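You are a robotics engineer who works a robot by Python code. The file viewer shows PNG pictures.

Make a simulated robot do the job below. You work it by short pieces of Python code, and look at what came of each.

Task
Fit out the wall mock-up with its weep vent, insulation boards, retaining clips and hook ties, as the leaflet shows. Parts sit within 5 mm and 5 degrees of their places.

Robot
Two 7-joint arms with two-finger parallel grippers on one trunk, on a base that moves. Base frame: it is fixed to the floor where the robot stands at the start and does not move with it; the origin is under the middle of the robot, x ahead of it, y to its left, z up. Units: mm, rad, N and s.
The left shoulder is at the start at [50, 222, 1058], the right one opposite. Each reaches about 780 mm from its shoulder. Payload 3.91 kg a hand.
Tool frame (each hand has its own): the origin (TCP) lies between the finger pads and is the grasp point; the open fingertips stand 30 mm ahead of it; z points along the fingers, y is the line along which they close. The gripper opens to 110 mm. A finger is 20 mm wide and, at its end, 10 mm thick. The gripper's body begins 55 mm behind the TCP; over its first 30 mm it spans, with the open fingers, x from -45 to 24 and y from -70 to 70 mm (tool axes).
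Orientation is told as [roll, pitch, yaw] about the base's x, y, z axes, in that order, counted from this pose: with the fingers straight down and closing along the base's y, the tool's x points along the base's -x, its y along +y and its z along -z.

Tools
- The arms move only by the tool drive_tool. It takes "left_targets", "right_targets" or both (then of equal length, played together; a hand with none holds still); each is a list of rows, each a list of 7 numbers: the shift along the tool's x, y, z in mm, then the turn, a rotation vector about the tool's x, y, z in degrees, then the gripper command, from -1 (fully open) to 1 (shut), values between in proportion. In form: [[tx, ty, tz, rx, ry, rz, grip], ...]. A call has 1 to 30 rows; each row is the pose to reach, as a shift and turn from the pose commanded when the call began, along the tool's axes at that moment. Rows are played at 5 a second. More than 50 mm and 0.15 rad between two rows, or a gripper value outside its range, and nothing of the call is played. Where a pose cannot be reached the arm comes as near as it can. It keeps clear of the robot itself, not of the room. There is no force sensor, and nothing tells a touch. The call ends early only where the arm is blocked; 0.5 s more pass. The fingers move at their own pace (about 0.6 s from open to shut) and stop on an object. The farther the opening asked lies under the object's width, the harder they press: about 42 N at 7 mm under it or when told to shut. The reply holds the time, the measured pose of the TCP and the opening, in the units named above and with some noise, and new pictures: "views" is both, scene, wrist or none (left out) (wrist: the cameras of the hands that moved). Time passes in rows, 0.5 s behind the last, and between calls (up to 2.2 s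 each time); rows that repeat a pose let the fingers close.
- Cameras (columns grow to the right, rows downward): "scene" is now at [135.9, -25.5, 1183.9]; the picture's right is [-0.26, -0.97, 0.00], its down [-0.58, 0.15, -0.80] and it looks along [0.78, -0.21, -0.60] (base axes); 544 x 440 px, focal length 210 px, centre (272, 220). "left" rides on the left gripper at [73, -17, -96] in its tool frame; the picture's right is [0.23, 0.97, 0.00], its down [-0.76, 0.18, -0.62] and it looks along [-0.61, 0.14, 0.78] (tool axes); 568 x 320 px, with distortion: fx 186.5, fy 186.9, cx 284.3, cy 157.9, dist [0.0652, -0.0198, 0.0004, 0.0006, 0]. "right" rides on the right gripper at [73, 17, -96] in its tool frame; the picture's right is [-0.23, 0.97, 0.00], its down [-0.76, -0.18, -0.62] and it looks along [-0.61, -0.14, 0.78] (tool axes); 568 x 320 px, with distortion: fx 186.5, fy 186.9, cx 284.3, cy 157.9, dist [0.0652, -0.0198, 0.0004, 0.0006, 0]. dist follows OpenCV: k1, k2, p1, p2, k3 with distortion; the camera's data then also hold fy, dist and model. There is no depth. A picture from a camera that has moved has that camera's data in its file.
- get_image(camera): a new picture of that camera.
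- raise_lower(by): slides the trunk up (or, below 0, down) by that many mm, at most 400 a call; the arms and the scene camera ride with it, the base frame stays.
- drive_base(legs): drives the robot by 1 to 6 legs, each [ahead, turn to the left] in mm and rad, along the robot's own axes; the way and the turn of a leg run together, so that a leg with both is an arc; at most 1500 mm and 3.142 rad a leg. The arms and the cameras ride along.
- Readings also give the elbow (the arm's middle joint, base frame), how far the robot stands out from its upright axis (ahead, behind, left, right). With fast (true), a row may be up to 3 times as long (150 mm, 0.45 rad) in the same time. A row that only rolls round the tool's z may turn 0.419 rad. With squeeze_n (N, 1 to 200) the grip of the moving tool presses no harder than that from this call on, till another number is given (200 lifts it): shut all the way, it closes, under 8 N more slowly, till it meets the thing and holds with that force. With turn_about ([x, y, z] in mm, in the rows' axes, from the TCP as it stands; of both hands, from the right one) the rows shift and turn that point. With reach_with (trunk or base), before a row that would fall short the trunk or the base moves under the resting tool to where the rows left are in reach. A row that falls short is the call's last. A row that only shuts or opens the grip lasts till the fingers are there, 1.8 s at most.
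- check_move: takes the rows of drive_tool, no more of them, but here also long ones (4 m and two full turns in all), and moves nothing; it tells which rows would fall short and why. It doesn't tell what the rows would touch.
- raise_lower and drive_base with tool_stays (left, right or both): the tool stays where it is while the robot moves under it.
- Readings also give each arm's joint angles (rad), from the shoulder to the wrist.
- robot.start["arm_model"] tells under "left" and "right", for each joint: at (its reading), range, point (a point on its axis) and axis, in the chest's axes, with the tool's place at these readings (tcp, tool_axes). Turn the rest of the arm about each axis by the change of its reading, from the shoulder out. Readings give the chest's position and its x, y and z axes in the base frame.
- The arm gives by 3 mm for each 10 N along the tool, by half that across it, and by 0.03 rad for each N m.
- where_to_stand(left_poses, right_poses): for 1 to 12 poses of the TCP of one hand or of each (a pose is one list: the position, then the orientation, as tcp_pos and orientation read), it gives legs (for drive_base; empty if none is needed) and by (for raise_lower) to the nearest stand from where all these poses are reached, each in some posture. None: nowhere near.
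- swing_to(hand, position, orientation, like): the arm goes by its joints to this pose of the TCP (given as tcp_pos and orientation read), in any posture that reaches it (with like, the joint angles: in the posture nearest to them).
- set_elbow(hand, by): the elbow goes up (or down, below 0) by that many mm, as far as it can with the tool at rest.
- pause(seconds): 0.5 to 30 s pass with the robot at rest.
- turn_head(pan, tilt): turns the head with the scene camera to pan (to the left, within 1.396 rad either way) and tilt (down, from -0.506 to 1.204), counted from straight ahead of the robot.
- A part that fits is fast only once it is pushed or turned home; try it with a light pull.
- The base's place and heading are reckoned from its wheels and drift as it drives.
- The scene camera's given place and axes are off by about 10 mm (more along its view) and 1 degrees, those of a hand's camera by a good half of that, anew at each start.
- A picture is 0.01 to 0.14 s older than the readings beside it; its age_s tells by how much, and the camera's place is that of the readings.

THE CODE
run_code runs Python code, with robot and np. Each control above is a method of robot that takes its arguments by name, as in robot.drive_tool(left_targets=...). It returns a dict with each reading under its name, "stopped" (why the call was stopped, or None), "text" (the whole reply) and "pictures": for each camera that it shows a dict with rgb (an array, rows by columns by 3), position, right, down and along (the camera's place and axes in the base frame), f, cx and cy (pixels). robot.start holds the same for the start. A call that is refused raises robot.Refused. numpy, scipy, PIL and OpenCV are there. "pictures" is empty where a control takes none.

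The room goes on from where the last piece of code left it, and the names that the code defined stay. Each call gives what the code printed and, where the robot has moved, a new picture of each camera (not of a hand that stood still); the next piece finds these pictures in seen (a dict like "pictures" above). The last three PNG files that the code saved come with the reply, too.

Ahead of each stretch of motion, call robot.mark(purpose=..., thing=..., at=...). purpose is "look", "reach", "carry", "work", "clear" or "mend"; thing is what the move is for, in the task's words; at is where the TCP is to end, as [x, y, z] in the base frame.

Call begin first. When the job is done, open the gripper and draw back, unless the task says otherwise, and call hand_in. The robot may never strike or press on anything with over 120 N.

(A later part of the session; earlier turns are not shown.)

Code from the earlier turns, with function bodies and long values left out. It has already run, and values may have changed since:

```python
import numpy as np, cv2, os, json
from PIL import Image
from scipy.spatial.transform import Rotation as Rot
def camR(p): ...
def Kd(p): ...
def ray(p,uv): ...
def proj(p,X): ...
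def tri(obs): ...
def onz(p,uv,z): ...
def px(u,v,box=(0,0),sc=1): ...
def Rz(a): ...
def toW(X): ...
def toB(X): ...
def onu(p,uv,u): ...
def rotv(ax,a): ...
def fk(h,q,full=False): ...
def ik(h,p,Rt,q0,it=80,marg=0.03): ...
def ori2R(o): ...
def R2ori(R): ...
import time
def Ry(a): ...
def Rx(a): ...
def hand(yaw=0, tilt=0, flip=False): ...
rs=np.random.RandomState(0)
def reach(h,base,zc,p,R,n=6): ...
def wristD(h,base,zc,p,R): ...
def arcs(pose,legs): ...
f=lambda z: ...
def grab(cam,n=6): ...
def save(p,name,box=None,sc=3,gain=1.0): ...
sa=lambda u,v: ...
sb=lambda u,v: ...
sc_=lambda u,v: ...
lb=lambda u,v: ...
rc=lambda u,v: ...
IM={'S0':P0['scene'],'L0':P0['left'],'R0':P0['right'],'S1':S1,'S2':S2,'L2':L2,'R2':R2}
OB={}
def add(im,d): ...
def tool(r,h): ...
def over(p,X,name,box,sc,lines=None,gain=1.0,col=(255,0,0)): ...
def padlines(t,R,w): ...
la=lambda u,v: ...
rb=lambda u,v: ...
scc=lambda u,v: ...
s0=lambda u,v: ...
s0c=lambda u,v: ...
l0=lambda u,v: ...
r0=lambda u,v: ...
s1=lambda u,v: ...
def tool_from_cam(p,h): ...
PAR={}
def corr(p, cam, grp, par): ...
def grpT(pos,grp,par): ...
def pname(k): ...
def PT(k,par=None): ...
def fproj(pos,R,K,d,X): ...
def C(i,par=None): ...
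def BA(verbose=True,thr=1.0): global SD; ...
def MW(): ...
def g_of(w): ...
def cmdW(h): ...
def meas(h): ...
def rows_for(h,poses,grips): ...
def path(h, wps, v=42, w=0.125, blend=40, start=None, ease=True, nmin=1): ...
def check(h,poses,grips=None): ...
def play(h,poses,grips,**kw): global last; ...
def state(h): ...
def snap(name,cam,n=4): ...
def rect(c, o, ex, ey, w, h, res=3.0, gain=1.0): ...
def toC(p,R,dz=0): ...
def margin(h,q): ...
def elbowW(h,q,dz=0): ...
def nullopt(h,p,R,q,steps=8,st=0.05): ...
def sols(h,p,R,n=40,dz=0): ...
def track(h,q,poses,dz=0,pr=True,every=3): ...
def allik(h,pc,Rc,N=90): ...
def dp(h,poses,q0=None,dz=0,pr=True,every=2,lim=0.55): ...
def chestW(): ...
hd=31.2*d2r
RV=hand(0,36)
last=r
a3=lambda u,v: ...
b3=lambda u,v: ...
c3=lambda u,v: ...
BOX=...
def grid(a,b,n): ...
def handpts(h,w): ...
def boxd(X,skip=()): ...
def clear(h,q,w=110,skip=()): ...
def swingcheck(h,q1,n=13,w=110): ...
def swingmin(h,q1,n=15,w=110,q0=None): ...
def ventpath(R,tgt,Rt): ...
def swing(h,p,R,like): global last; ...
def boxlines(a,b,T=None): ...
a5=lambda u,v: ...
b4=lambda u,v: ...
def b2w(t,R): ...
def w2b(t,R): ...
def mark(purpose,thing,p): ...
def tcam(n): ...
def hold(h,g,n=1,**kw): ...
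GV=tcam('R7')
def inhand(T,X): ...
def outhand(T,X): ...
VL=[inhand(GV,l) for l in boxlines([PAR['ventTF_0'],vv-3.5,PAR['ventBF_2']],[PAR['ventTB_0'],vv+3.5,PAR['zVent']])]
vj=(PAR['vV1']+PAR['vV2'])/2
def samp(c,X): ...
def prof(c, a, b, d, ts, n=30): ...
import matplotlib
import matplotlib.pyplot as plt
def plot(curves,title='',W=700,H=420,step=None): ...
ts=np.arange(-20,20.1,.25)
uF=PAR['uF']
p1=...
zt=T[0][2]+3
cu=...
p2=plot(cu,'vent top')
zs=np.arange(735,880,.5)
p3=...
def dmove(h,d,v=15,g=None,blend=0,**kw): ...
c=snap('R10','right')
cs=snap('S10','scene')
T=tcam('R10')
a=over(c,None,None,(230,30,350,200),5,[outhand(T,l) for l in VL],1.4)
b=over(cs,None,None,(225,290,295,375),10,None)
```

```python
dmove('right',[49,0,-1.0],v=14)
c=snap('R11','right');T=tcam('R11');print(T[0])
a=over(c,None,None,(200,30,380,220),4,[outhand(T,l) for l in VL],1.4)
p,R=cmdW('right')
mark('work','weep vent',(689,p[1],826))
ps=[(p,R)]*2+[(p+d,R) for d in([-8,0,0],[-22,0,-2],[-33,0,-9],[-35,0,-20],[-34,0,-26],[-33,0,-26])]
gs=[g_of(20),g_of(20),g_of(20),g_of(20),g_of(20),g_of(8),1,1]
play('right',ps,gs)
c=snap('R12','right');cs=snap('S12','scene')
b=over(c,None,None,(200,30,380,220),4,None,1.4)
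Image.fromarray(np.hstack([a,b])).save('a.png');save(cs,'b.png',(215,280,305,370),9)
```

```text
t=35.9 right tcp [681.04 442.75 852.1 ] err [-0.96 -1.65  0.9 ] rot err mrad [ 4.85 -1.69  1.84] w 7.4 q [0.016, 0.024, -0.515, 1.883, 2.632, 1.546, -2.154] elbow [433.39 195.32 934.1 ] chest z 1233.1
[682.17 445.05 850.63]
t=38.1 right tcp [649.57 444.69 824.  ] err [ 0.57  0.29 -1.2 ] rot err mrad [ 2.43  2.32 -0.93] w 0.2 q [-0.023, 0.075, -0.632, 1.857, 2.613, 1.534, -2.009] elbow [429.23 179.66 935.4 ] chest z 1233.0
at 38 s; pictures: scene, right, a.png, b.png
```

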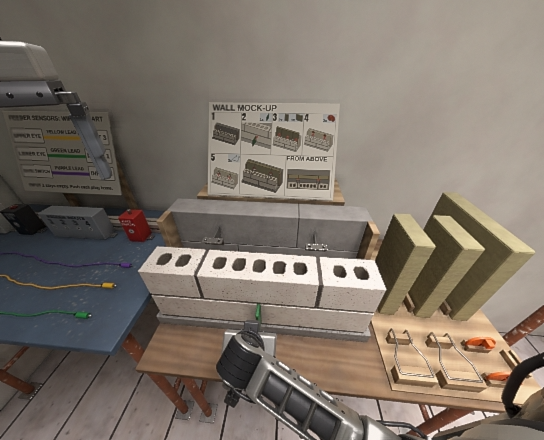

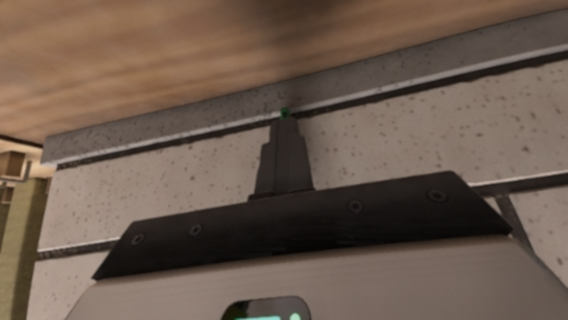

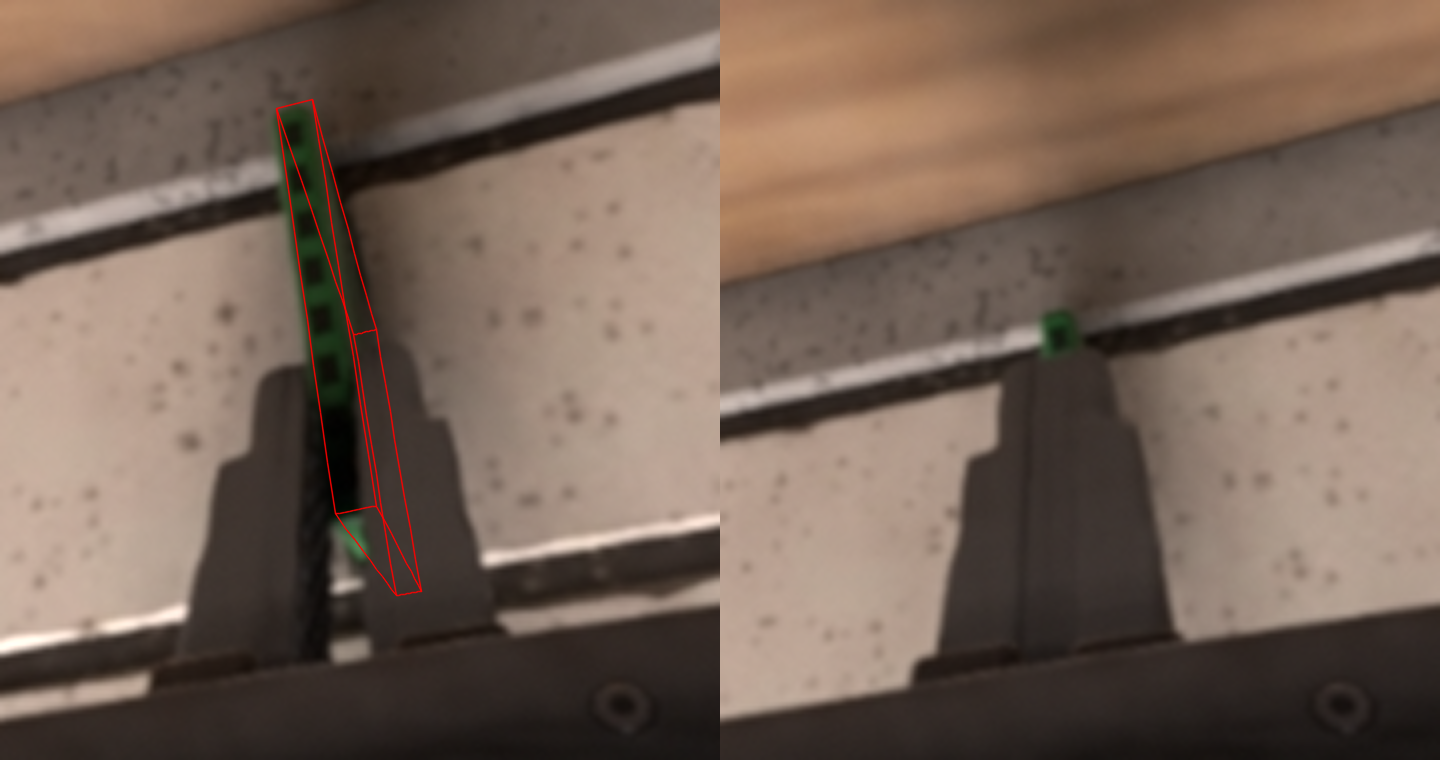

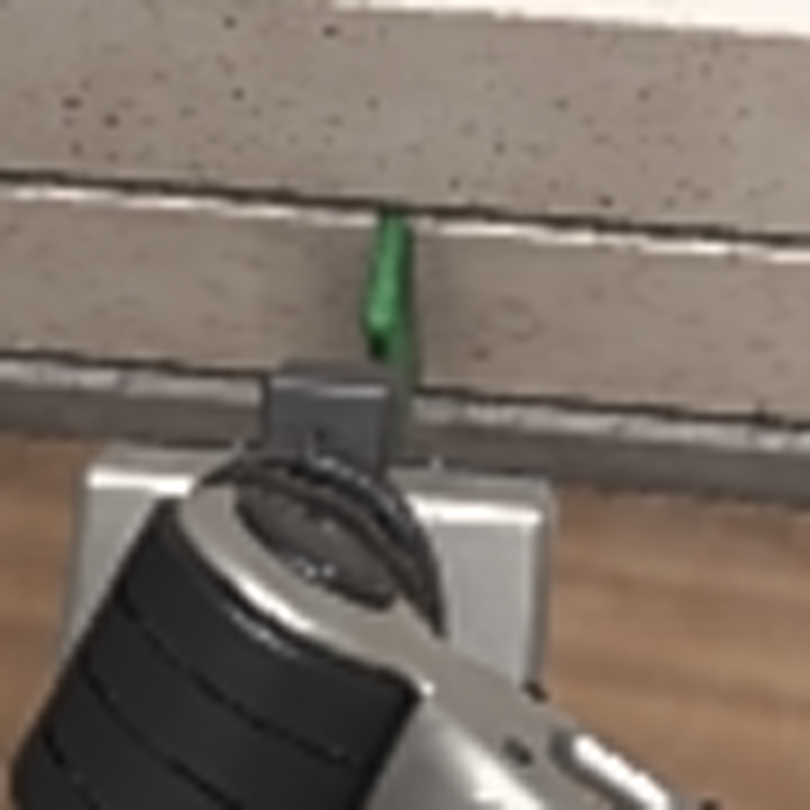

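```python
def ncc(a,b):
    a=a-cv2.GaussianBlur(a,(0,0),8);b=b-cv2.GaussianBlur(b,(0,0),8);return float((a*b).sum()/np.sqrt((a*a).sum()*(b*b).sum()))
def rg(c,u,v0,w): return rect(c,[u,v0,850],[0,-1,0],[0,0,-1],w,88,1.5).mean(2).astype(np.float32)
for pair in(('R9','R11'),('R10','R11'),('R9','R12')):
    o=[]
    for u in np.arange(706,726,1.0):
        o.append((np.mean([ncc(rg(C(pair[0]),u,v0,w),rg(C(pair[1]),u,v0,w)) for v0,w in((640,130),(370,130))]),u))
    print(pair,max(o))
T=tcam('R12');print(T[0],'tip corner',outhand(T,[-10,0,30]))
print('vent top front (head)',[ (o+v*(z-o[2])/v[2]) for o,v in[ray(C('S12'),px(378,330,(215,280),9))] for z in(850,852)])
```

```text
('R9', 'R11') (np.float64(0.8375095129013062), np.float64(717.0))
('R10', 'R11') (np.float64(0.9197114109992981), np.float64(712.0))
('R9', 'R12') (np.float64(0.8576164245605469), np.float64(706.0))
[649.32 445.03 824.99] tip corner [675.06 445.04 806.62]
vent top front (head) [array([684.35, 444.  , 850.  ]), array([683.23, 443.74, 852.  ])]
at 38 s; pictures: none, as the robot has not moved
```

```python
p,R=cmdW('right')
ps,gs=path('right',[((682,p[1],p[2]),R,1,12),((691.5,p[1],p[2]),R,1,4)],blend=0)
play('right',ps,gs)
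c=snap('R13','right');T=tcam('R13');print(T[0],'tip corner',outhand(T,[-10,0,30]))
mark('clear','weep vent',(630,p[1]-10,880))
ps,gs=path('right',[((665,p[1],p[2]+8),R,1,20),((632,p[1]-10,880),R,g_of(90))],blend=15)
play('right',ps,gs)
c=snap('R14','right');cs=snap('S14','scene')
VF=[[uF,vj-3.7,769],[uF,vj+3.7,769],[uF,vj+3.7,851],[uF,vj-3.7,851],[uF,vj-3.7,769]]
a=over(c,None,None,(230,20,390,200),5,None,1.4)
b=over(cs,None,None,(225,285,295,375),10,None)
Image.fromarray(np.hstack([a,b])).save('a.png')
Image.fromarray(rect(c,[uF,500,880],[0,-1,0],[0,0,-1],112,135,7,1.4)).save('b.png')
```

```text
t=39.6 right tcp [689.46 443.28 824.9 ] err [-2.04 -1.12 -0.3 ] rot err mrad [ 0.    3.32 -1.69] w 0.2 q [0.04, 0.07, -0.538, 1.792, 2.676, 1.487, -2.082] elbow [445.53 189.15 934.9 ] chest z 1233.1
[690.21 444.23 825.41] tip corner [715.88 444.17 806.94]
t=41.2 right tcp [631.37 434.54 879.4 ] err [-0.63  0.14 -0.6 ] rot err mrad [ 4.04 -2.69  0.25] w 89.9 q [-0.016, 0.096, -0.682, 2.063, 2.611, 1.731, -2.061] elbow [429.29 175.25 935.7 ] chest z 1233.1
at 41 s; pictures: scene, right, a.png, b.png
```

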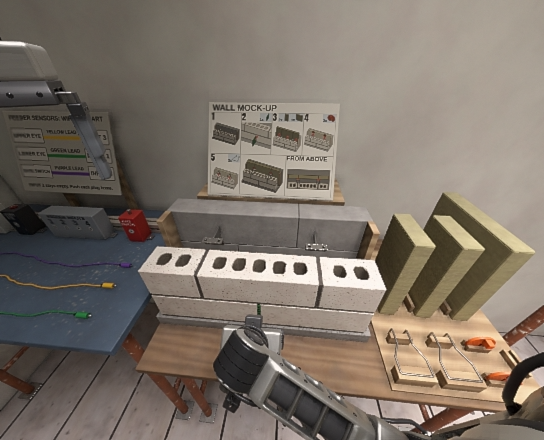

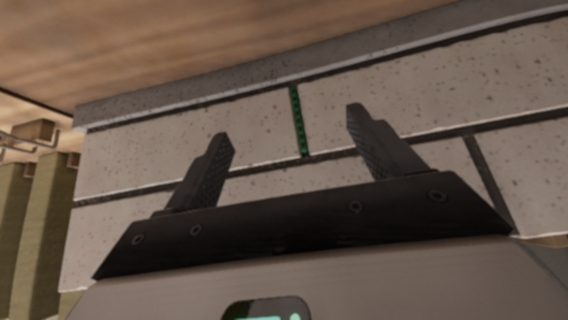

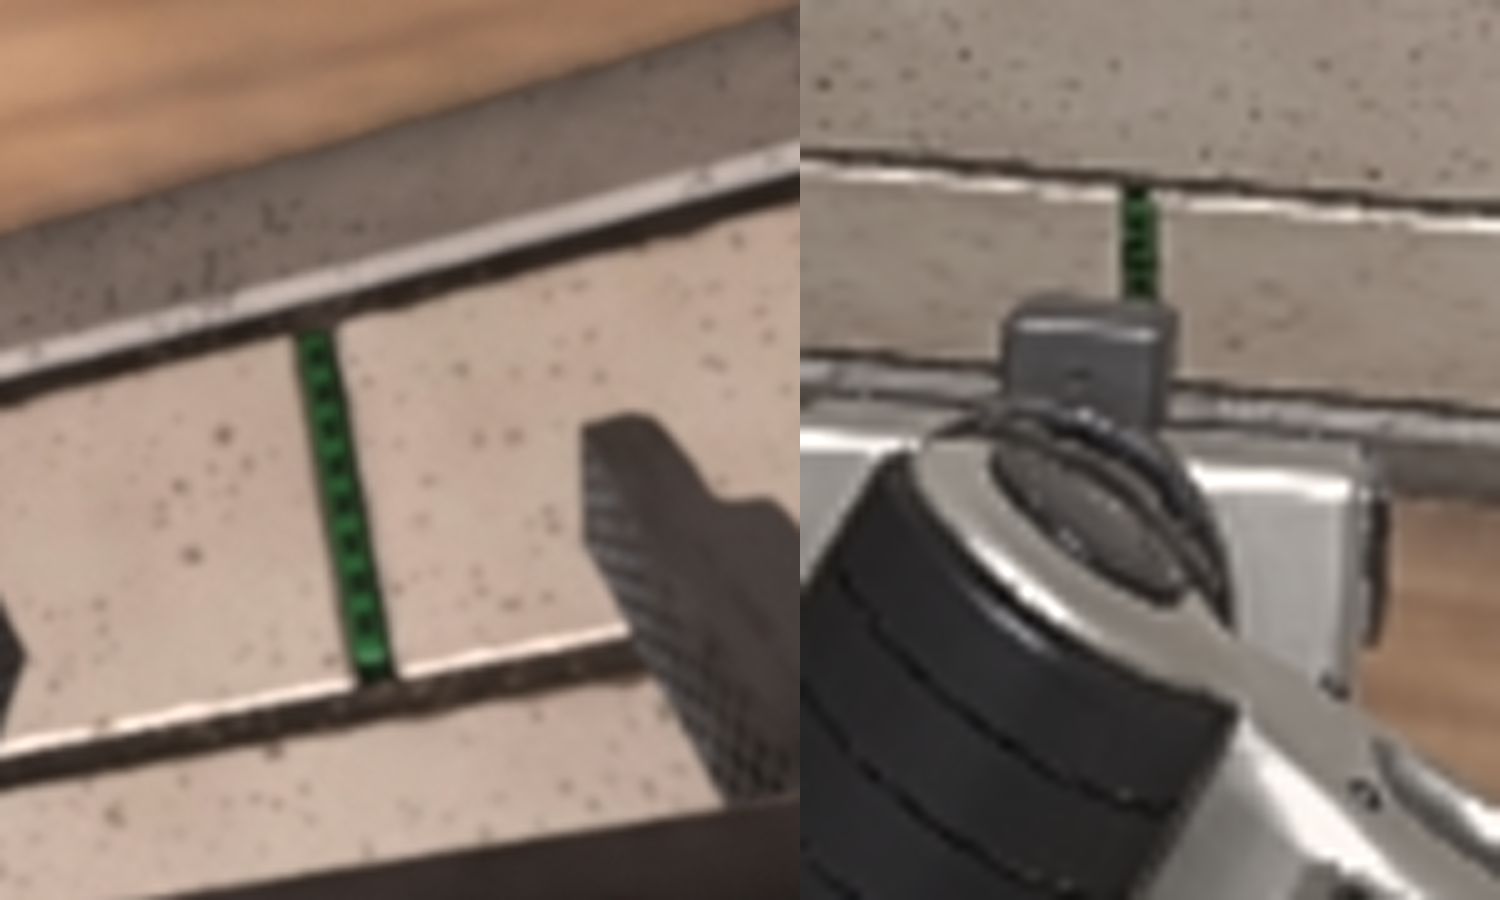

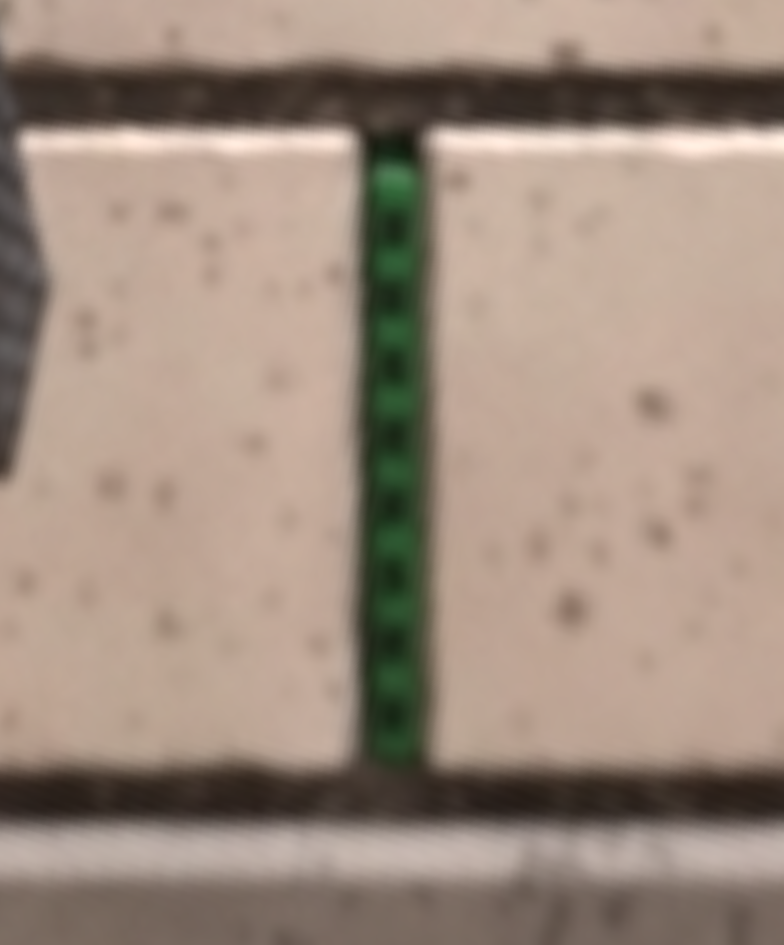

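```python
del BOX['vent']
fw=105*np.array([np.cos(hd),np.sin(hd),0])
OFF=fw
print('shoulder',chestW()[0]+chestW()[1]@[50,-222,0])
def bpath(g,pl,tilt,zc=1330,um=880):
    Ra=hand(0,tilt);Rb=hand(90,tilt)
    return path('right',[((g[0],g[1],1090),Ra),((g[0]-10,g[1]+10,zc),hand(5,tilt)),((um,g[1]+(pl-g[1])*.55,zc),hand(70,tilt)),((885,pl,zc-5),Rb),((889,pl,1048),Rb)],start=((g[0],g[1],1016),Ra))[0]
for nm,g,pl,tilt in[('1L',(864,45),665,30),('1L',(864,45),665,38),('2L',(864,-65),665,30),('1R',(867,45),216,15),('2R',(867,-65),216,15),('3M',(941,-175),440,22)]:
    ps=bpath(g,pl,tilt);print(nm,tilt,end=' ');o=dp('right',ps,every=4,pr=nm in('1L','2L','3M'))
    if o:
        qs=track('right',o[0],ps,pr=False);print('   tracker margin',min(np.delete(margin('right',x),3).min() for x in qs).round(2),o[0],qs[-1])
OFF=np.zeros(3)
```

```text
shoulder [ 506.34  240.25 1233.1 ]
1L 30 cost 1006.9 min margin 0.08
0 [ 864.   45. 1036.] [ 1.26  2.19 -1.54  2.09  1.32 -0.82  0.59] m 0.38 elb [ 510.  -54. 1282.]
4 [ 859.   50. 1200.] [ 1.22  2.23 -0.97  2.01  1.71 -1.28  0.38] m 0.33 elb [ 500.  -50. 1302.]
8 [ 856.   84. 1330.] [ 0.92  2.16 -0.37  1.75  1.94 -1.58  0.27] m 0.41 elb [ 538.  -35. 1344.]
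12 [ 867.  226. 1330.] [ 0.47  2.05  0.09  1.8   2.11 -1.48  0.13] m 0.52 elb [ 604.   -9. 1365.]
16 [ 878.  368. 1330.] [ 2.07  1.13 -1.3   1.65  1.88 -1.73  0.05] m 0.27 elb [ 748.   82. 1307.]
20 [ 883.  529. 1327.] [ 2.    0.68 -1.35  1.34  1.86 -1.6  -0.08] m 0.41 elb [ 784.  206. 1338.]
24 [ 885.  664. 1297.] [ 1.94  0.25 -1.41  0.84  1.87 -1.5  -0.35] m 0.5 elb [ 768.  334. 1341.]
28 [ 888.  665. 1134.] [ 1.64  0.41 -1.46  1.18  1.71 -1.22 -0.26] m 0.79 elb [ 798.  299. 1254.]
31 [ 889.  665. 1048.] [ 1.48  0.42 -1.48  1.2   1.61 -1.08 -0.28] m 0.82 elb [ 798.  296. 1209.]
   tracker margin 0.0 [ 1.26  2.19 -1.54  2.09  1.32 -0.82  0.59] [-1.15  2.57  0.93  1.58  2.1  -0.6  -0.31]
1L 38 cost 2.6 min margin 0.16
0 [ 864.   45. 1036.] [ 1.56  2.27 -1.74  2.15  1.12 -0.83  0.6 ] m 0.3 elb [ 481.  -57. 1232.]
4 [ 859.   50. 1200.] [ 1.55  2.22 -1.13  2.09  1.54 -1.32  0.41] m 0.35 elb [ 494.  -58. 1245.]
8 [ 856.   84. 1330.] [ 1.25  2.01 -0.48  1.85  1.75 -1.65  0.33] m 0.35 elb [ 557.  -49. 1287.]
12 [ 867.  226. 1330.] [ 1.54  1.5  -0.57  1.89  1.7  -1.85  0.3 ] m 0.16 elb [ 688.    4. 1249.]
16 [ 878.  368. 1330.] [ 1.87  1.19 -1.06  1.74  1.83 -1.65  0.06] m 0.35 elb [ 747.   71. 1280.]
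20 [ 883.  529. 1327.] [ 1.9   0.76 -1.23  1.45  1.81 -1.5  -0.05] m 0.51 elb [ 789.  187. 1314.]
24 [ 885.  664. 1297.] [ 1.85  0.35 -1.28  1.01  1.8  -1.4  -0.29] m 0.61 elb [ 784.  310. 1317.]
28 [ 888.  665. 1134.] [ 1.52  0.48 -1.31  1.29  1.62 -1.14 -0.26] m 0.87 elb [ 802.  279. 1224.]
31 [ 889.  665. 1048.] [ 1.35  0.48 -1.32  1.29  1.53 -1.01 -0.3 ] m 0.88 elb [ 798.  275. 1179.]
   tracker margin 0.0 [ 1.56  2.27 -1.74  2.15  1.12 -0.83  0.6 ] [-1.15  2.57  0.88  1.58  2.23 -0.45 -0.42]
2L 30 cost 1006.4 min margin 0.05
0 [ 864.  -65. 1037.] [ 1.49  2.26 -1.66  1.76  1.56 -0.89  0.05] m 0.31 elb [ 484.  -57. 1245.]
4 [ 859.  -60. 1203.] [ 1.35  2.25 -1.08  1.68  1.75 -1.34 -0.01] m 0.32 elb [ 489.  -54. 1280.]
8 [ 857.  -16. 1330.] [ 1.01  2.19 -0.53  1.49  1.94 -1.62 -0.08] m 0.38 elb [ 523.  -40. 1335.]
12 [ 868.  149. 1330.] [ 0.76  2.04 -0.2   1.7   2.1  -1.58 -0.09] m 0.43 elb [ 579.  -28. 1341.]
16 [ 878.  315. 1330.] [ 2.08  1.25 -1.27  1.66  1.9  -1.8  -0.04] m 0.21 elb [ 731.   53. 1293.]
20 [ 882.  481. 1328.] [ 2.07  0.83 -1.43  1.45  1.93 -1.59 -0.09] m 0.42 elb [ 774.  160. 1339.]
24 [ 885.  644. 1322.] [ 2.    0.29 -1.43  0.86  1.91 -1.54 -0.33] m 0.47 elb [ 766.  320. 1356.]
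28 [ 887.  665. 1177.] [ 1.72  0.39 -1.45  1.14  1.76 -1.29 -0.27] m 0.72 elb [ 794.  304. 1277.]
32 [ 889.  665. 1048.] [ 1.48  0.42 -1.48  1.2   1.61 -1.08 -0.28] m 0.82 elb [ 798.  296. 1209.]
   tracker margin 0.0 [ 1.49  2.26 -1.66  1.76  1.56 -0.89  0.05] [-1.15  2.57  0.93  1.58  2.1  -0.6  -0.31]
1R 15 cost 2.3 min margin 0.26
   tracker margin 0.24 [ 0.91  2.09 -1.26  1.92  1.66 -0.97  0.45] [ 0.64  1.66 -0.7   1.83  1.82 -1.32 -0.86]
2R 15 cost 2.3 min margin 0.28
   tracker margin 0.26 [2.19 0.61 1.81 1.6  1.31 1.   1.54] [ 2.14 -0.    2.11  1.83  1.22  1.2   0.53]
3M 22 no ik at 6 [ 933.04 -167.04 1281.08]
at 41 s; pictures: none, as the robot has not moved
```

```python
RB=hand(0,15)
for tgt in[np.array([855,45,1110])-fw,np.array([855,45,1200])-fw,np.array([800,45,1200])-fw]:
    Q=allik('right',*toC(tgt,RB),30)
    for q in Q:
        if np.delete(margin('right',q),3).min()<0.2: continue
        m=swingmin('right',q,9,w=90)
        if m[0]>5 and m[1]<230: print(tgt,q,m)
p0,R0w=cmdW('right')
for mid in[(640,300,1080),(660,200,1100)]:
    ps,gs=path('right',[((625,420,960),RV),(mid,hand(0,30)),(np.array([855,45,1110])-fw,RB)])
    check('right',ps);o=dp('right',ps,q0=np.array(last['right_joint angles']))
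```

```text
right hand would fall short: row 3, 4, 5, 6, 7, 8, 9, 10, 11, 12, 13, 14, 15, 16 (row 3: the arm would meet the robot's body; short by 6.0 mm and 0.0 rad; another posture of the arm reaches the last pose; with reach_with the robot looks for a place from which the rows are in reach)
no ik at 4 [ 633.75  350.02 1029.98]
right hand would fall short: row 4, 5, 6, 7, 8, 9, 10, 11, 12, 13, 14, 15, 16 (row 4: the arm would meet the robot's body; short by 33.0 mm and 0.017 rad; another posture of the arm reaches the last pose; with reach_with the robot looks for a place from which the rows are in reach)
no ik at 4 [ 637.9   338.94 1011.58]
at 41 s; pictures: scene
```

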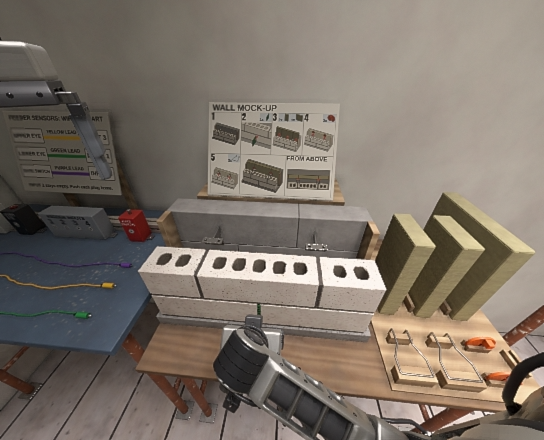

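```python
tgt=np.array([855,45,1120])-fw
for mids in[[((625,200,880),RV),((630,20,900),RV),((660,-60,1040),hand(0,25))],[((625,200,880),RV),((630,0,900),RV),((640,-100,1000),hand(0,30)),((690,-80,1110),hand(0,20))]]:
    ps,gs=path('right',mids+[(tgt,RB)],blend=80)
    print(len(ps));check('right',ps);o=dp('right',ps,q0=np.array(last['right_joint angles']))
    if o: print([clear('right',q,90) for q in o[::2]])
    qs=track('right',np.array(last['right_joint angles']),ps,every=4)
```

```text
19
right hand would fall short: row 6, 7, 8, 9, 10, 11, 12, 13, 14, 15, 16, 17, 18, 19 (row 6: joint 4, 5 at its end (1 is at the shoulder); short by 18.0 mm and 0.0 rad; another posture of the arm reaches the last pose; with reach_with the robot looks for a place from which the rows are in reach)
no ik at 6 [626.3  168.4  884.32]
0 [631. 414. 880.] True [-0.11  0.08 -0.6   2.12  2.57  1.68 -2.15] m 0.29 elb [408. 166. 936.]
4 [627. 250. 880.] True [-0.66  0.11 -0.07  2.47  2.8   1.31 -2.46] m 0.06 elb [292.  73. 987.]
5 [626. 209. 882.] False [-0.79  0.45 -0.07  2.5   2.86  1.28 -2.14] m 0.0 elb [ 332.  -15. 1029.]
6 [626. 168. 884.] False [-0.87  1.42 -0.35  2.51  2.86  1.29 -1.12] m 0.0 elb [ 544.  -80. 1185.]
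8 [628.  87. 893.] True [-0.76  1.94 -0.78  2.46  2.67  1.15 -0.45] m 0.19 elb [ 627.  -17. 1292.]
12 [648. -27. 982.] True [-0.16  2.39 -1.48  2.33  2.03  0.58  0.17] m 0.18 elb [ 559.   16. 1433.]
14 [ 677.  -45. 1045.] False [ 0.29  2.57 -1.45  2.22 -0.09  0.13  2.27] m 0.0 elb [ 453.   -1. 1463.]
15 [ 702.  -39. 1071.] False [ 0.38  2.57 -1.31  2.15 -0.77  0.35  3.  ] m 0.0 elb [ 436.  -11. 1457.]
16 [ 732.  -26. 1095.] False [ 0.27  2.57 -1.15  2.06 -0.64  0.48  3.  ] m 0.0 elb [ 460.    4. 1466.]
17 [ 755.  -15. 1112.] False [ 0.19  2.57 -1.03  1.98 -0.56  0.58  3.  ] m 0.0 elb [ 478.   16. 1471.]
18 [ 765.   -9. 1120.] False [ 0.15  2.57 -0.98  1.93 -0.53  0.63  3.  ] m 0.0 elb [ 486.   22. 1473.]
21
right hand would fall short: row 6, 7, 8, 9, 10, 11, 12, 13, 14, 15, 16, 17, 18, 19, 20, 21 (row 6: joint 4, 5 at its end (1 is at the shoulder); short by 18.0 mm and 0.0 rad; another posture of the arm reaches the last pose; with reach_with the robot looks for a place from which the rows are in reach)
cost 1026.5 min margin 0.05
0 [631. 414. 880.] [-0.05  0.16 -0.67  2.12  2.64  1.73 -2.05] m 0.22 elb [435. 155. 937.]
2 [629. 332. 880.] [-0.39  0.12 -0.37  2.33  2.62  1.52 -2.3 ] m 0.24 elb [349. 112. 952.]
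4 [627. 250. 880.] [-0.65  0.19 -0.1   2.47  2.81  1.34 -2.38] m 0.05 elb [307.  55. 988.]
6 [626. 168. 884.] [-0.77 -0.16  0.39  2.51  0.05 -1.12  0.2 ] m 0.24 elb [ 231.  119. 1009.]
8 [628.  87. 891.] [-0.82 -0.12  0.74  2.46  0.46 -1.1  -0.01] m 0.29 elb [ 229.   97. 1019.]
10 [631.  10. 909.] [-0.79 -0.05  1.05  2.34  0.79 -1.17 -0.21] m 0.35 elb [ 242.   78. 1017.]
12 [635. -54. 954.] [-0.79  0.13  1.31  2.24  1.   -1.38 -0.24] m 0.36 elb [ 272.   30. 1024.]
14 [ 650.  -90. 1017.] [-0.81  0.37  1.49  2.15  1.14 -1.61 -0.17] m 0.34 elb [ 314.  -23. 1046.]
16 [ 682.  -82. 1086.] [-0.92  0.68  1.59  2.08  1.28 -1.8   0.05] m 0.21 elb [ 371.  -78. 1101.]
18 [ 732.  -40. 1116.] [-0.94  0.95  1.54  2.    1.33 -1.87  0.28] m 0.14 elb [ 440.  -97. 1141.]
20 [ 765.   -9. 1120.] [-0.93  1.11  1.45  1.94  1.35 -1.85  0.39] m 0.16 elb [ 480.  -97. 1162.]
[((58, 'brick'), (114, 'brick')), ((60, 'brick'), (117, 'brick')), ((63, 'brick'), (119, 'brick')), ((63, 'brick'), (121, 'brick')), ((62, 'brick'), (130, 'brick')), ((96, 'brick'), (168, 'brick')), ((127, 'clips'), (190, 'b2')), ((127, 'b2'), (192, 'b2')), ((106, 'b2'), (203, 'b2')), ((83, 'b1'), (196, 'b2')), ((73, 'b2'), (190, 'b1'))]
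0 [631. 414. 880.] True [-0.11  0.08 -0.6   2.12  2.57  1.68 -2.15] m 0.29 elb [408. 166. 936.]
4 [627. 250. 880.] True [-0.66  0.11 -0.07  2.47  2.8   1.31 -2.46] m 0.06 elb [292.  73. 987.]
5 [626. 209. 882.] False [-0.79  0.45 -0.07  2.5   2.86  1.28 -2.13] m 0.0 elb [ 333.  -16. 1030.]
6 [626. 168. 884.] False [-0.87  1.42 -0.35  2.51  2.86  1.29 -1.12] m 0.0 elb [ 544.  -80. 1185.]
8 [628.  87. 891.] True [-0.77  1.94 -0.78  2.46  2.67  1.15 -0.46] m 0.19 elb [ 627.  -18. 1290.]
12 [635. -54. 954.] True [-0.26  2.23 -1.55  2.24  2.    0.79  0.16] m 0.33 elb [ 581.   -4. 1394.]
15 [ 664.  -90. 1052.] False [-0.11  2.57 -1.57  2.11  1.2   0.52  1.04] m 0.0 elb [ 532.   46. 1470.]
16 [ 682.  -82. 1086.] False [ 0.72  2.57 -1.43  2.05 -0.97  0.6   3.  ] m 0.0 elb [ 375.  -48. 1414.]
17 [ 705.  -65. 1107.] False [ 0.56  2.57 -1.28  2.02 -0.83  0.64  3.  ] m 0.0 elb [ 403.  -30. 1438.]
18 [ 732.  -40. 1116.] False [ 0.36  2.57 -1.14  1.99 -0.68  0.62  3.  ] m 0.0 elb [ 443.   -6. 1460.]
19 [ 755.  -19. 1119.] False [ 0.21  2.57 -1.03  1.95 -0.57  0.62  3.  ] m 0.0 elb [ 473.   14. 1470.]
20 [ 765.   -9. 1120.] False [ 0.15  2.57 -0.98  1.93 -0.53  0.63  3.  ] m 0.0 elb [ 486.   22. 1473.]
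at 41 s; pictures: scene
```

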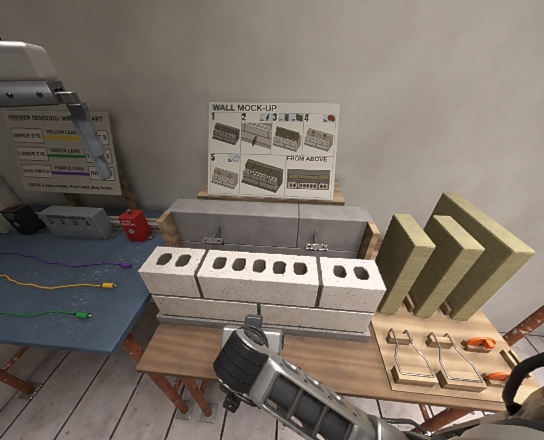

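```python
def bodyclear(h,q,w=110):
    p_,R__,P_,_=fk(h,q,True)
    hp=p_+handpts(h,w)@R__.T;arm=np.concatenate([np.linspace(P_[3],P_[5],6),np.linspace(P_[5],p_-140*R__[:,2],3)])
    out=1e9
    for a,b in(([-150,-150,-1200],[115,150,70]),([-70,-100,70],[150,100,230]),([-20,-290,-70],[120,290,70])):
        for X,r_ in((hp,0),(arm,50)):
            d=np.maximum(np.array(a)-X,X-np.array(b));out=min(out,(np.linalg.norm(np.maximum(d,0),axis=1)+np.minimum(d.max(1),0)).min()-r_)
    return out
def swingall(h,qa,qb,n=9,w=90):
    m=swingmin(h,qb,n,w,q0=qa);bc=min(bodyclear(h,qa+(qb-qa)*a,w) for a in np.linspace(0,1,n));return (*m,int(bc))
q0=np.array(last['right_joint angles']);print(bodyclear('right',q0))
QE=allik('right',*toC(tgt,RB),40);QE=[q for q in QE if q[4]>0.5 and q[5]<0 and q[2]<0 and np.delete(margin('right',q),3).min()>0.25]
print(np.array(QE))
for mids in[[((660,440,940),RV),((740,430,1040),hand(0,30))],[((660,440,940),hand(15,36)),((760,420,1060),hand(45,40))],[((660,450,940),hand(25,40)),((760,450,1080),hand(70,60))],[((600,300,845),RV),((604,110,860),RV),((620,-20,890),RV)]]:
    ps,gs=path('right',mids,blend=60);check('right',ps);qs=track('right',q0,ps,pr=False)
    print(len(ps),qs[-1],min(clear('right',q,90)[0][0] for q in qs),[swingall('right',qs[-1],q) for q in QE[::2]])
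```

```text
-16.817637501210925
[[ 0.77  2.26 -1.    1.94  1.9  -1.07  0.35]
 [ 0.95  2.19 -1.05  1.94  1.79 -1.2   0.39]
 [ 1.15  2.13 -1.12  1.94  1.7  -1.33  0.41]
 [ 1.38  2.08 -1.23  1.94  1.61 -1.46  0.43]
 [ 1.64  2.05 -1.37  1.94  1.53 -1.59  0.43]
 [ 1.92  2.03 -1.53  1.94  1.44 -1.72  0.41]]
right hand would fall short: row 5, 6, 7 (row 5: the arm would meet the robot's body; short by 14.0 mm and 0.017 rad; another posture of the arm reaches the last pose; with reach_with the robot looks for a place from which the rows are in reach)
7 [ 0.42 -0.36 -0.11  2.06  2.45  1.99 -2.87] 6 [(51, 257, 0, 16), (51, 311, 0, 16), (51, 374, 0, 16)]
right hand would fall short: row 5, 6, 7, 8 (row 5: the arm would meet the robot's body; short by 36.0 mm and 0.122 rad; another posture of the arm reaches the last pose; with reach_with the robot looks for a place from which the rows are in reach)
8 [ 0.31 -0.05 -0.34  2.25  2.86  1.85 -3.  ] -7 [(49, 184, 0, 16), (59, 231, 0, 16), (53, 285, 0, 16)]
right hand would fall short: row 5, 6, 7, 8, 9, 10, 11, 12 (row 5: the arm would meet the robot's body; short by 4.0 mm and 0.017 rad; another posture of the arm reaches the last pose; with reach_with the robot looks for a place from which the rows are in reach)
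12 [ 0.07  0.12 -0.52  2.37  2.86  1.28 -3.  ] -11 [(23, 79, 0, 12), (56, 118, 0, 12), (70, 163, 0, 12)]
every row is in reach
13 [-1.15  0.34  0.43  2.16  2.86  0.58 -2.08] 36 [(-45, 352, 0, 101), (-43, 384, 0, 101), (-44, 417, 0, 101)]
at 41 s; pictures: scene
```

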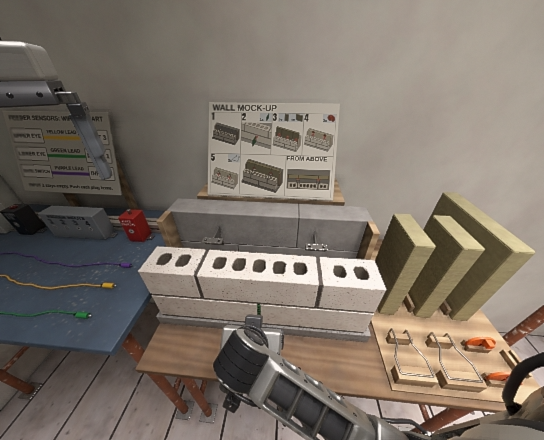

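```python
def tcplen(h,qa,qb,n=7):
    P=np.array([fk(h,qa+(qb-qa)*a)[0] for a in np.linspace(0,1,n)]);return np.linalg.norm(np.diff(P,axis=0),axis=1).sum()
def score(qm,qE):
    if margin('right',qm).min()<0.15: return -1e9,None
    m1=swingall('right',q0,qm,7);m2=swingall('right',qm,qE,7)
    L=tcplen('right',q0,qm)+tcplen('right',qm,qE)
    sc=min(m1[0],m2[0],60)-max(0,max(m1[1],m2[1])-150)-2*max(0,max(m1[2],m2[2])-25)-2*max(0,-17-m1[3])-2*max(0,15-m2[3])-0.05*L
    return sc,(m1,m2,int(L))
print('direct',[swingall('right',q0,q) for q in QE])
t0=time.time();best=[]
for k in range(250):
    qE=QE[rs.randint(3)];qm=q0+(qE-q0)*rs.uniform(.25,.65)+rs.randn(7)*[.4,.4,.4,.25,.3,.5,.4]
    s_,d=score(qm,qE);best.append((s_,d,qm,qE))
best.sort(key=lambda x:-x[0]);best=best[:3]
for j in range(3):
    for k in range(120):
        qm=best[j][2]+rs.randn(7)*0.12;s_,d=score(qm,best[j][3])
        if s_>best[j][0]: best[j]=(s_,d,qm,best[j][3])
c,A=chestW()
for b in best:
    p_,R__,P_,_=fk('right',b[2],True);print(b,'tcp',(c+A@p_).round(),'wrist',(c+A@P_[5]).round(),'z',(A@R__[:,2]).round(2))
print(time.time()-t0)
```

```text
direct [(-42, 193, 0, -16), (-45, 214, 0, -16), (-42, 237, 0, -16), (-38, 259, 0, -16), (-23, 285, 0, -16), (-7, 309, 0, -16)]
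(np.float64(-30.533142570236883), ((20, 36, 0, -16), (7, 87, 0, 31), 750), array([ 0.04,  0.61, -0.89,  2.26,  2.56,  0.74, -0.94]), array([ 1.15,  2.13, -1.12,  1.94,  1.7 , -1.33,  0.41])) tcp [618. 504. 979.] wrist [ 516.  349. 1020.] z [ 0.54  0.82 -0.22]
(np.float64(-41.10938427851187), ((3, 46, 0, -16), (36, 89, 22, 86), 882), array([ 0.96,  0.97, -1.2 ,  2.36,  2.48,  1.52, -1.15]), array([ 0.77,  2.26, -1.  ,  1.94,  1.9 , -1.07,  0.35])) tcp [ 783.  395. 1226.] wrist [ 611.  345. 1164.] z [0.91 0.27 0.32]
(np.float64(-15.81484903420069), ((26, 22, 0, -16), (28, 119, 13, 60), 836), array([ 0.77,  0.52, -1.45,  2.31,  2.4 ,  1.78, -1.28]), array([ 0.95,  2.19, -1.05,  1.94,  1.79, -1.2 ,  0.39])) tcp [ 660.  486. 1087.] wrist [ 487.  408. 1092.] z [ 0.91  0.41 -0.03]
24.250030517578125
at 41 s; pictures: none, as the robot has not moved
```

```python
res2=[]
for zt_ in(1170,1230):
    tg=np.array([845,45,zt_])-fw
    qE,ok=ik('right',*toC(tg,RB),[0.95,2.19,-1.05,1.94,1.79,-1.2,0.39])
    b=(*score(best[2][2],qE),best[2][2])
    for k in range(260):
        qm=b[2]+rs.randn(7)*(0.15 if k<150 else 0.06);s_,d=score(qm,qE)
        if s_>b[0]: b=(s_,d,qm)
    p_,R__,P_,_=fk('right',b[2],True);print(tg,qE,b,'tcp',(c+A@p_).round(),'wrist',(c+A@P_[5]).round(),'z',(A@R__[:,2]).round(2));res2.append((tg,qE,b))
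for tg,qE,b in res2:
    print([(clear('right',q0+(b[2]-q0)*a,90),int(bodyclear('right',q0+(b[2]-q0)*a))) for a in np.linspace(0,1,9)])
    print([(clear('right',b[2]+(qE-b[2])*a,90),int(bodyclear('right',b[2]+(qE-b[2])*a))) for a in np.linspace(0,1,9)])
```

```text
[ 755.19   -9.39 1170.  ] [ 0.96  2.23 -0.91  1.92  1.87 -1.34  0.36] (np.float64(0.07897077169245392), ((45, 19, 0, -16), (52, 144, 0, 23), 898), array([ 0.42,  0.19, -1.15,  2.34,  2.28,  1.83, -1.6 ])) tcp [ 619.  493. 1090.] wrist [ 445.  430. 1136.] z [ 0.91  0.33 -0.24]
[ 755.19   -9.39 1230.  ] [ 0.91  2.22 -0.7   1.81  1.94 -1.52  0.34] (np.float64(-5.044332575122482), ((36, 21, 0, -16), (37, 147, 0, 27), 820), array([ 0.59,  0.6 , -1.47,  2.36,  2.4 ,  1.68, -1.12])) tcp [ 632.  466. 1024.] wrist [ 469.  374. 1061.] z [ 0.85  0.48 -0.2 ]
[(((58, 'brick'), (115, 'brick')), -16), (((51, 'brick'), (124, 'brick')), -10), (((46, 'brick'), (136, 'brick')), -4), (((45, 'brick'), (150, 'brick')), 0), (((45, 'brick'), (165, 'brick')), 6), (((57, 'brick'), (155, 'brick')), 10), (((71, 'brick'), (141, 'brick')), 15), (((87, 'brick'), (128, 'brick')), 19), (((106, 'brick'), (115, 'brick')), 23)]
[(((106, 'brick'), (115, 'brick')), 23), (((112, 'brick'), (74, 'brick')), 58), (((80, 'brick'), (72, 'brick')), 100), (((74, 'brick'), (93, 'brick')), 97), (((59, 'brick'), (97, 'brick')), 108), (((60, 'leaf'), (117, 'leaf')), 131), (((48, 'leaf'), (133, 'b1')), 151), (((57, 'b1'), (164, 'b1')), 162), (((124, 'b2'), (240, 'b1')), 141)]
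[(((58, 'brick'), (115, 'brick')), -16), (((48, 'brick'), (124, 'brick')), -4), (((41, 'brick'), (134, 'brick')), 7), (((38, 'brick'), (144, 'brick')), 19), (((36, 'brick'), (123, 'brick')), 28), (((36, 'brick'), (101, 'brick')), 30), (((40, 'brick'), (82, 'brick')), 32), (((46, 'brick'), (68, 'brick')), 31), (((49, 'brick'), (61, 'brick')), 27)]
[(((49, 'brick'), (61, 'brick')), 27), (((47, 'brick'), (85, 'brick')), 74), (((25, 'brick'), (69, 'brick')), 91), (((42, 'brick'), (68, 'brick')), 103), (((46, 'leaf'), (101, 'brick')), 125), (((50, 'leaf'), (122, 'leaf')), 147), (((71, 'leaf'), (149, 'b1')), 161), (((101, 'b1'), (213, 'b1')), 157), (((182, 'b2'), (298, 'b1')), 140)]
at 41 s; pictures: none, as the robot has not moved
```

```python
tg,qE,b=res2[0];qm=b[2]
mark('reach','narrow insulation board',(867,45,1016))
c,A=chestW();p_,R__=fk('right',qm)
swing('right',c+A@p_,A@R__,qm)
qn=np.array(last['right_joint angles']);chk=swingall('right',qn,qE,13);print(chk)
if chk[0]>30:
    swing('right',tg,RB,qE)
    snap('R15','right');snap('S15','scene')
    r=robot.drive_base(legs=[[104,0]]);last=r;print(r['text'])
    CMD={h:tool(last,h) for h in('left','right')};GRPNOW=3
    for k in'xya': PAR['g3_'+k]=PAR['g2_'+k]
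    snap('R16','right');snap('S16','scene');snap('L16','left')
```

```text
t=42.6 right tcp [ 617.88  493.94 1090.8 ] err [-0.77  0.55  0.71] rot err mrad [ 5.    0.76 -3.56] w 89.9 q [0.382, 0.169, -1.124, 2.339, 2.253, 1.799, -1.62] elbow [532.33 216.38 962.6 ] chest z 1233.0
(45, 143, 0, 17)
t=47.3 right tcp [ 756.     -9.95 1169.  ] err [ 0.81 -0.56 -1.  ] rot err mrad [-3.86  0.8  -0.73] w 89.9 q [0.941, 2.238, -0.897, 1.918, 1.878, -1.337, 0.365] elbow [ 428.17  -92.75 1341.1 ] chest z 1231.4
time: 48.7
left_tcp_pos: [839.5, 534.6, 1286.3]
left_orientation: [-0.001, 0.001, 0.302]
left_width: 110.1
left_joint angles: [1.972, 0.365, -1.34, 1.304, 1.864, -2.016, 1.049]
left_elbow: [636.6, 694.0, 1349.2]
right_tcp_pos: [829.6, -160.3, 1169.2]
right_orientation: [-0.003, -0.26, -0.24]
right_width: 89.9
right_joint angles: [0.939, 2.236, -0.897, 1.918, 1.878, -1.337, 0.365]
right_elbow: [493.8, -161.9, 1339.7]
trunk travel left (down, up): [-474.0, 9.0]
robot x, y, heading: [433.0, 307.7, 0.307]
stands out: [503.0, 293.0, 380.0, 620.0]
chest position: [434.0, 306.5, 1232.1]
chest axes: [[0.955, 0.2966, -0.0008], [-0.2966, 0.955, 0.0], [0.0007, 0.0002, 1.0]]
head pan, tilt: [-0.45, 0.62]
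at 49 s; pictures: scene, right, left
```

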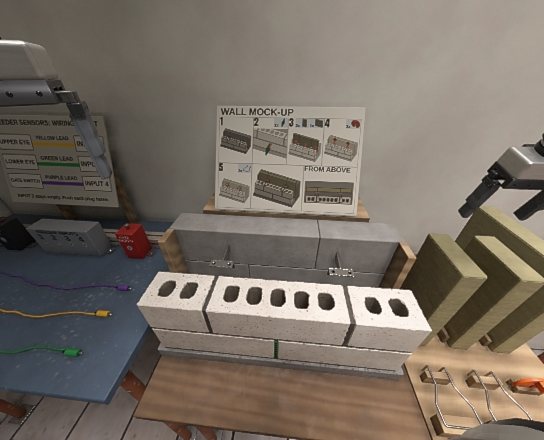

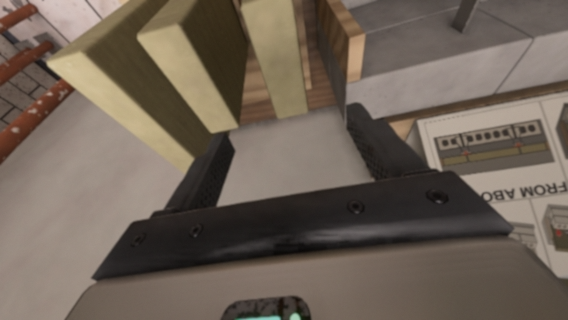

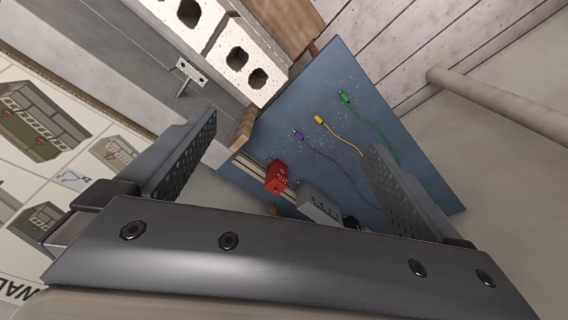

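```python
def transfer(src,dst,skip=(),win=13,thr=1.6,only=None):
    ks=[k for k,o in OB.items() if src in o and k not in skip and all(n in PAR for n in pname(k)) and (only is None or k in only)]
    g=lambda n:np.clip(np.asarray(IM[n]['rgb']).mean(2),0,255).astype(np.uint8)
    p0=np.array([OB[k][src] for k in ks],np.float32);X=np.array([PT(k) for k in ks])
    pred=(p0+proj(C(dst),X)-proj(C(src),X)).astype(np.float32)
    p1,st,er=cv2.calcOpticalFlowPyrLK(g(src),g(dst),p0,pred.copy(),winSize=(win,win),maxLevel=1,flags=cv2.OPTFLOW_USE_INITIAL_FLOW,criteria=(3,50,0.001))
    d=p1-pred;med=np.median(d,0);ok=(st.ravel()>0)&(np.linalg.norm(d-med,axis=1)<thr)&(er.ravel()<14)
    for k,uv,o in zip(ks,p1,ok):
        if o: OB[k][dst]=uv.astype(float)
    print(src,dst,ok.sum(),'of',len(ks),'shift',med)
transfer('S2','S16',skip=('b3BL','b3BR'));transfer('L2','L16');transfer('S3','S15',skip=('ventTB','ventBF','vjTL','vjTR','vjBL','vjBR'))
ALLP=lambda:np.array([PT(k) for k in OB if all(n in PAR for n in pname(k))])
over(C('R16'),ALLP(),'a.png',(30,0,568,200),2.8,None,1.2)
over(C('R15'),ALLP(),'b.png',(30,0,568,200),2.8,None,1.2)
over(C('R14'),ALLP(),'c.png',(30,60,568,320),2.8,None,1.2)
```

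```text
S2 S16 32 of 41 shift [ 0.01 -0.23]
L2 L16 14 of 14 shift [-0.84  0.75]
S3 S15 32 of 36 shift [0.   0.07]
at 49 s; pictures: a.png, b.png, c.png
```

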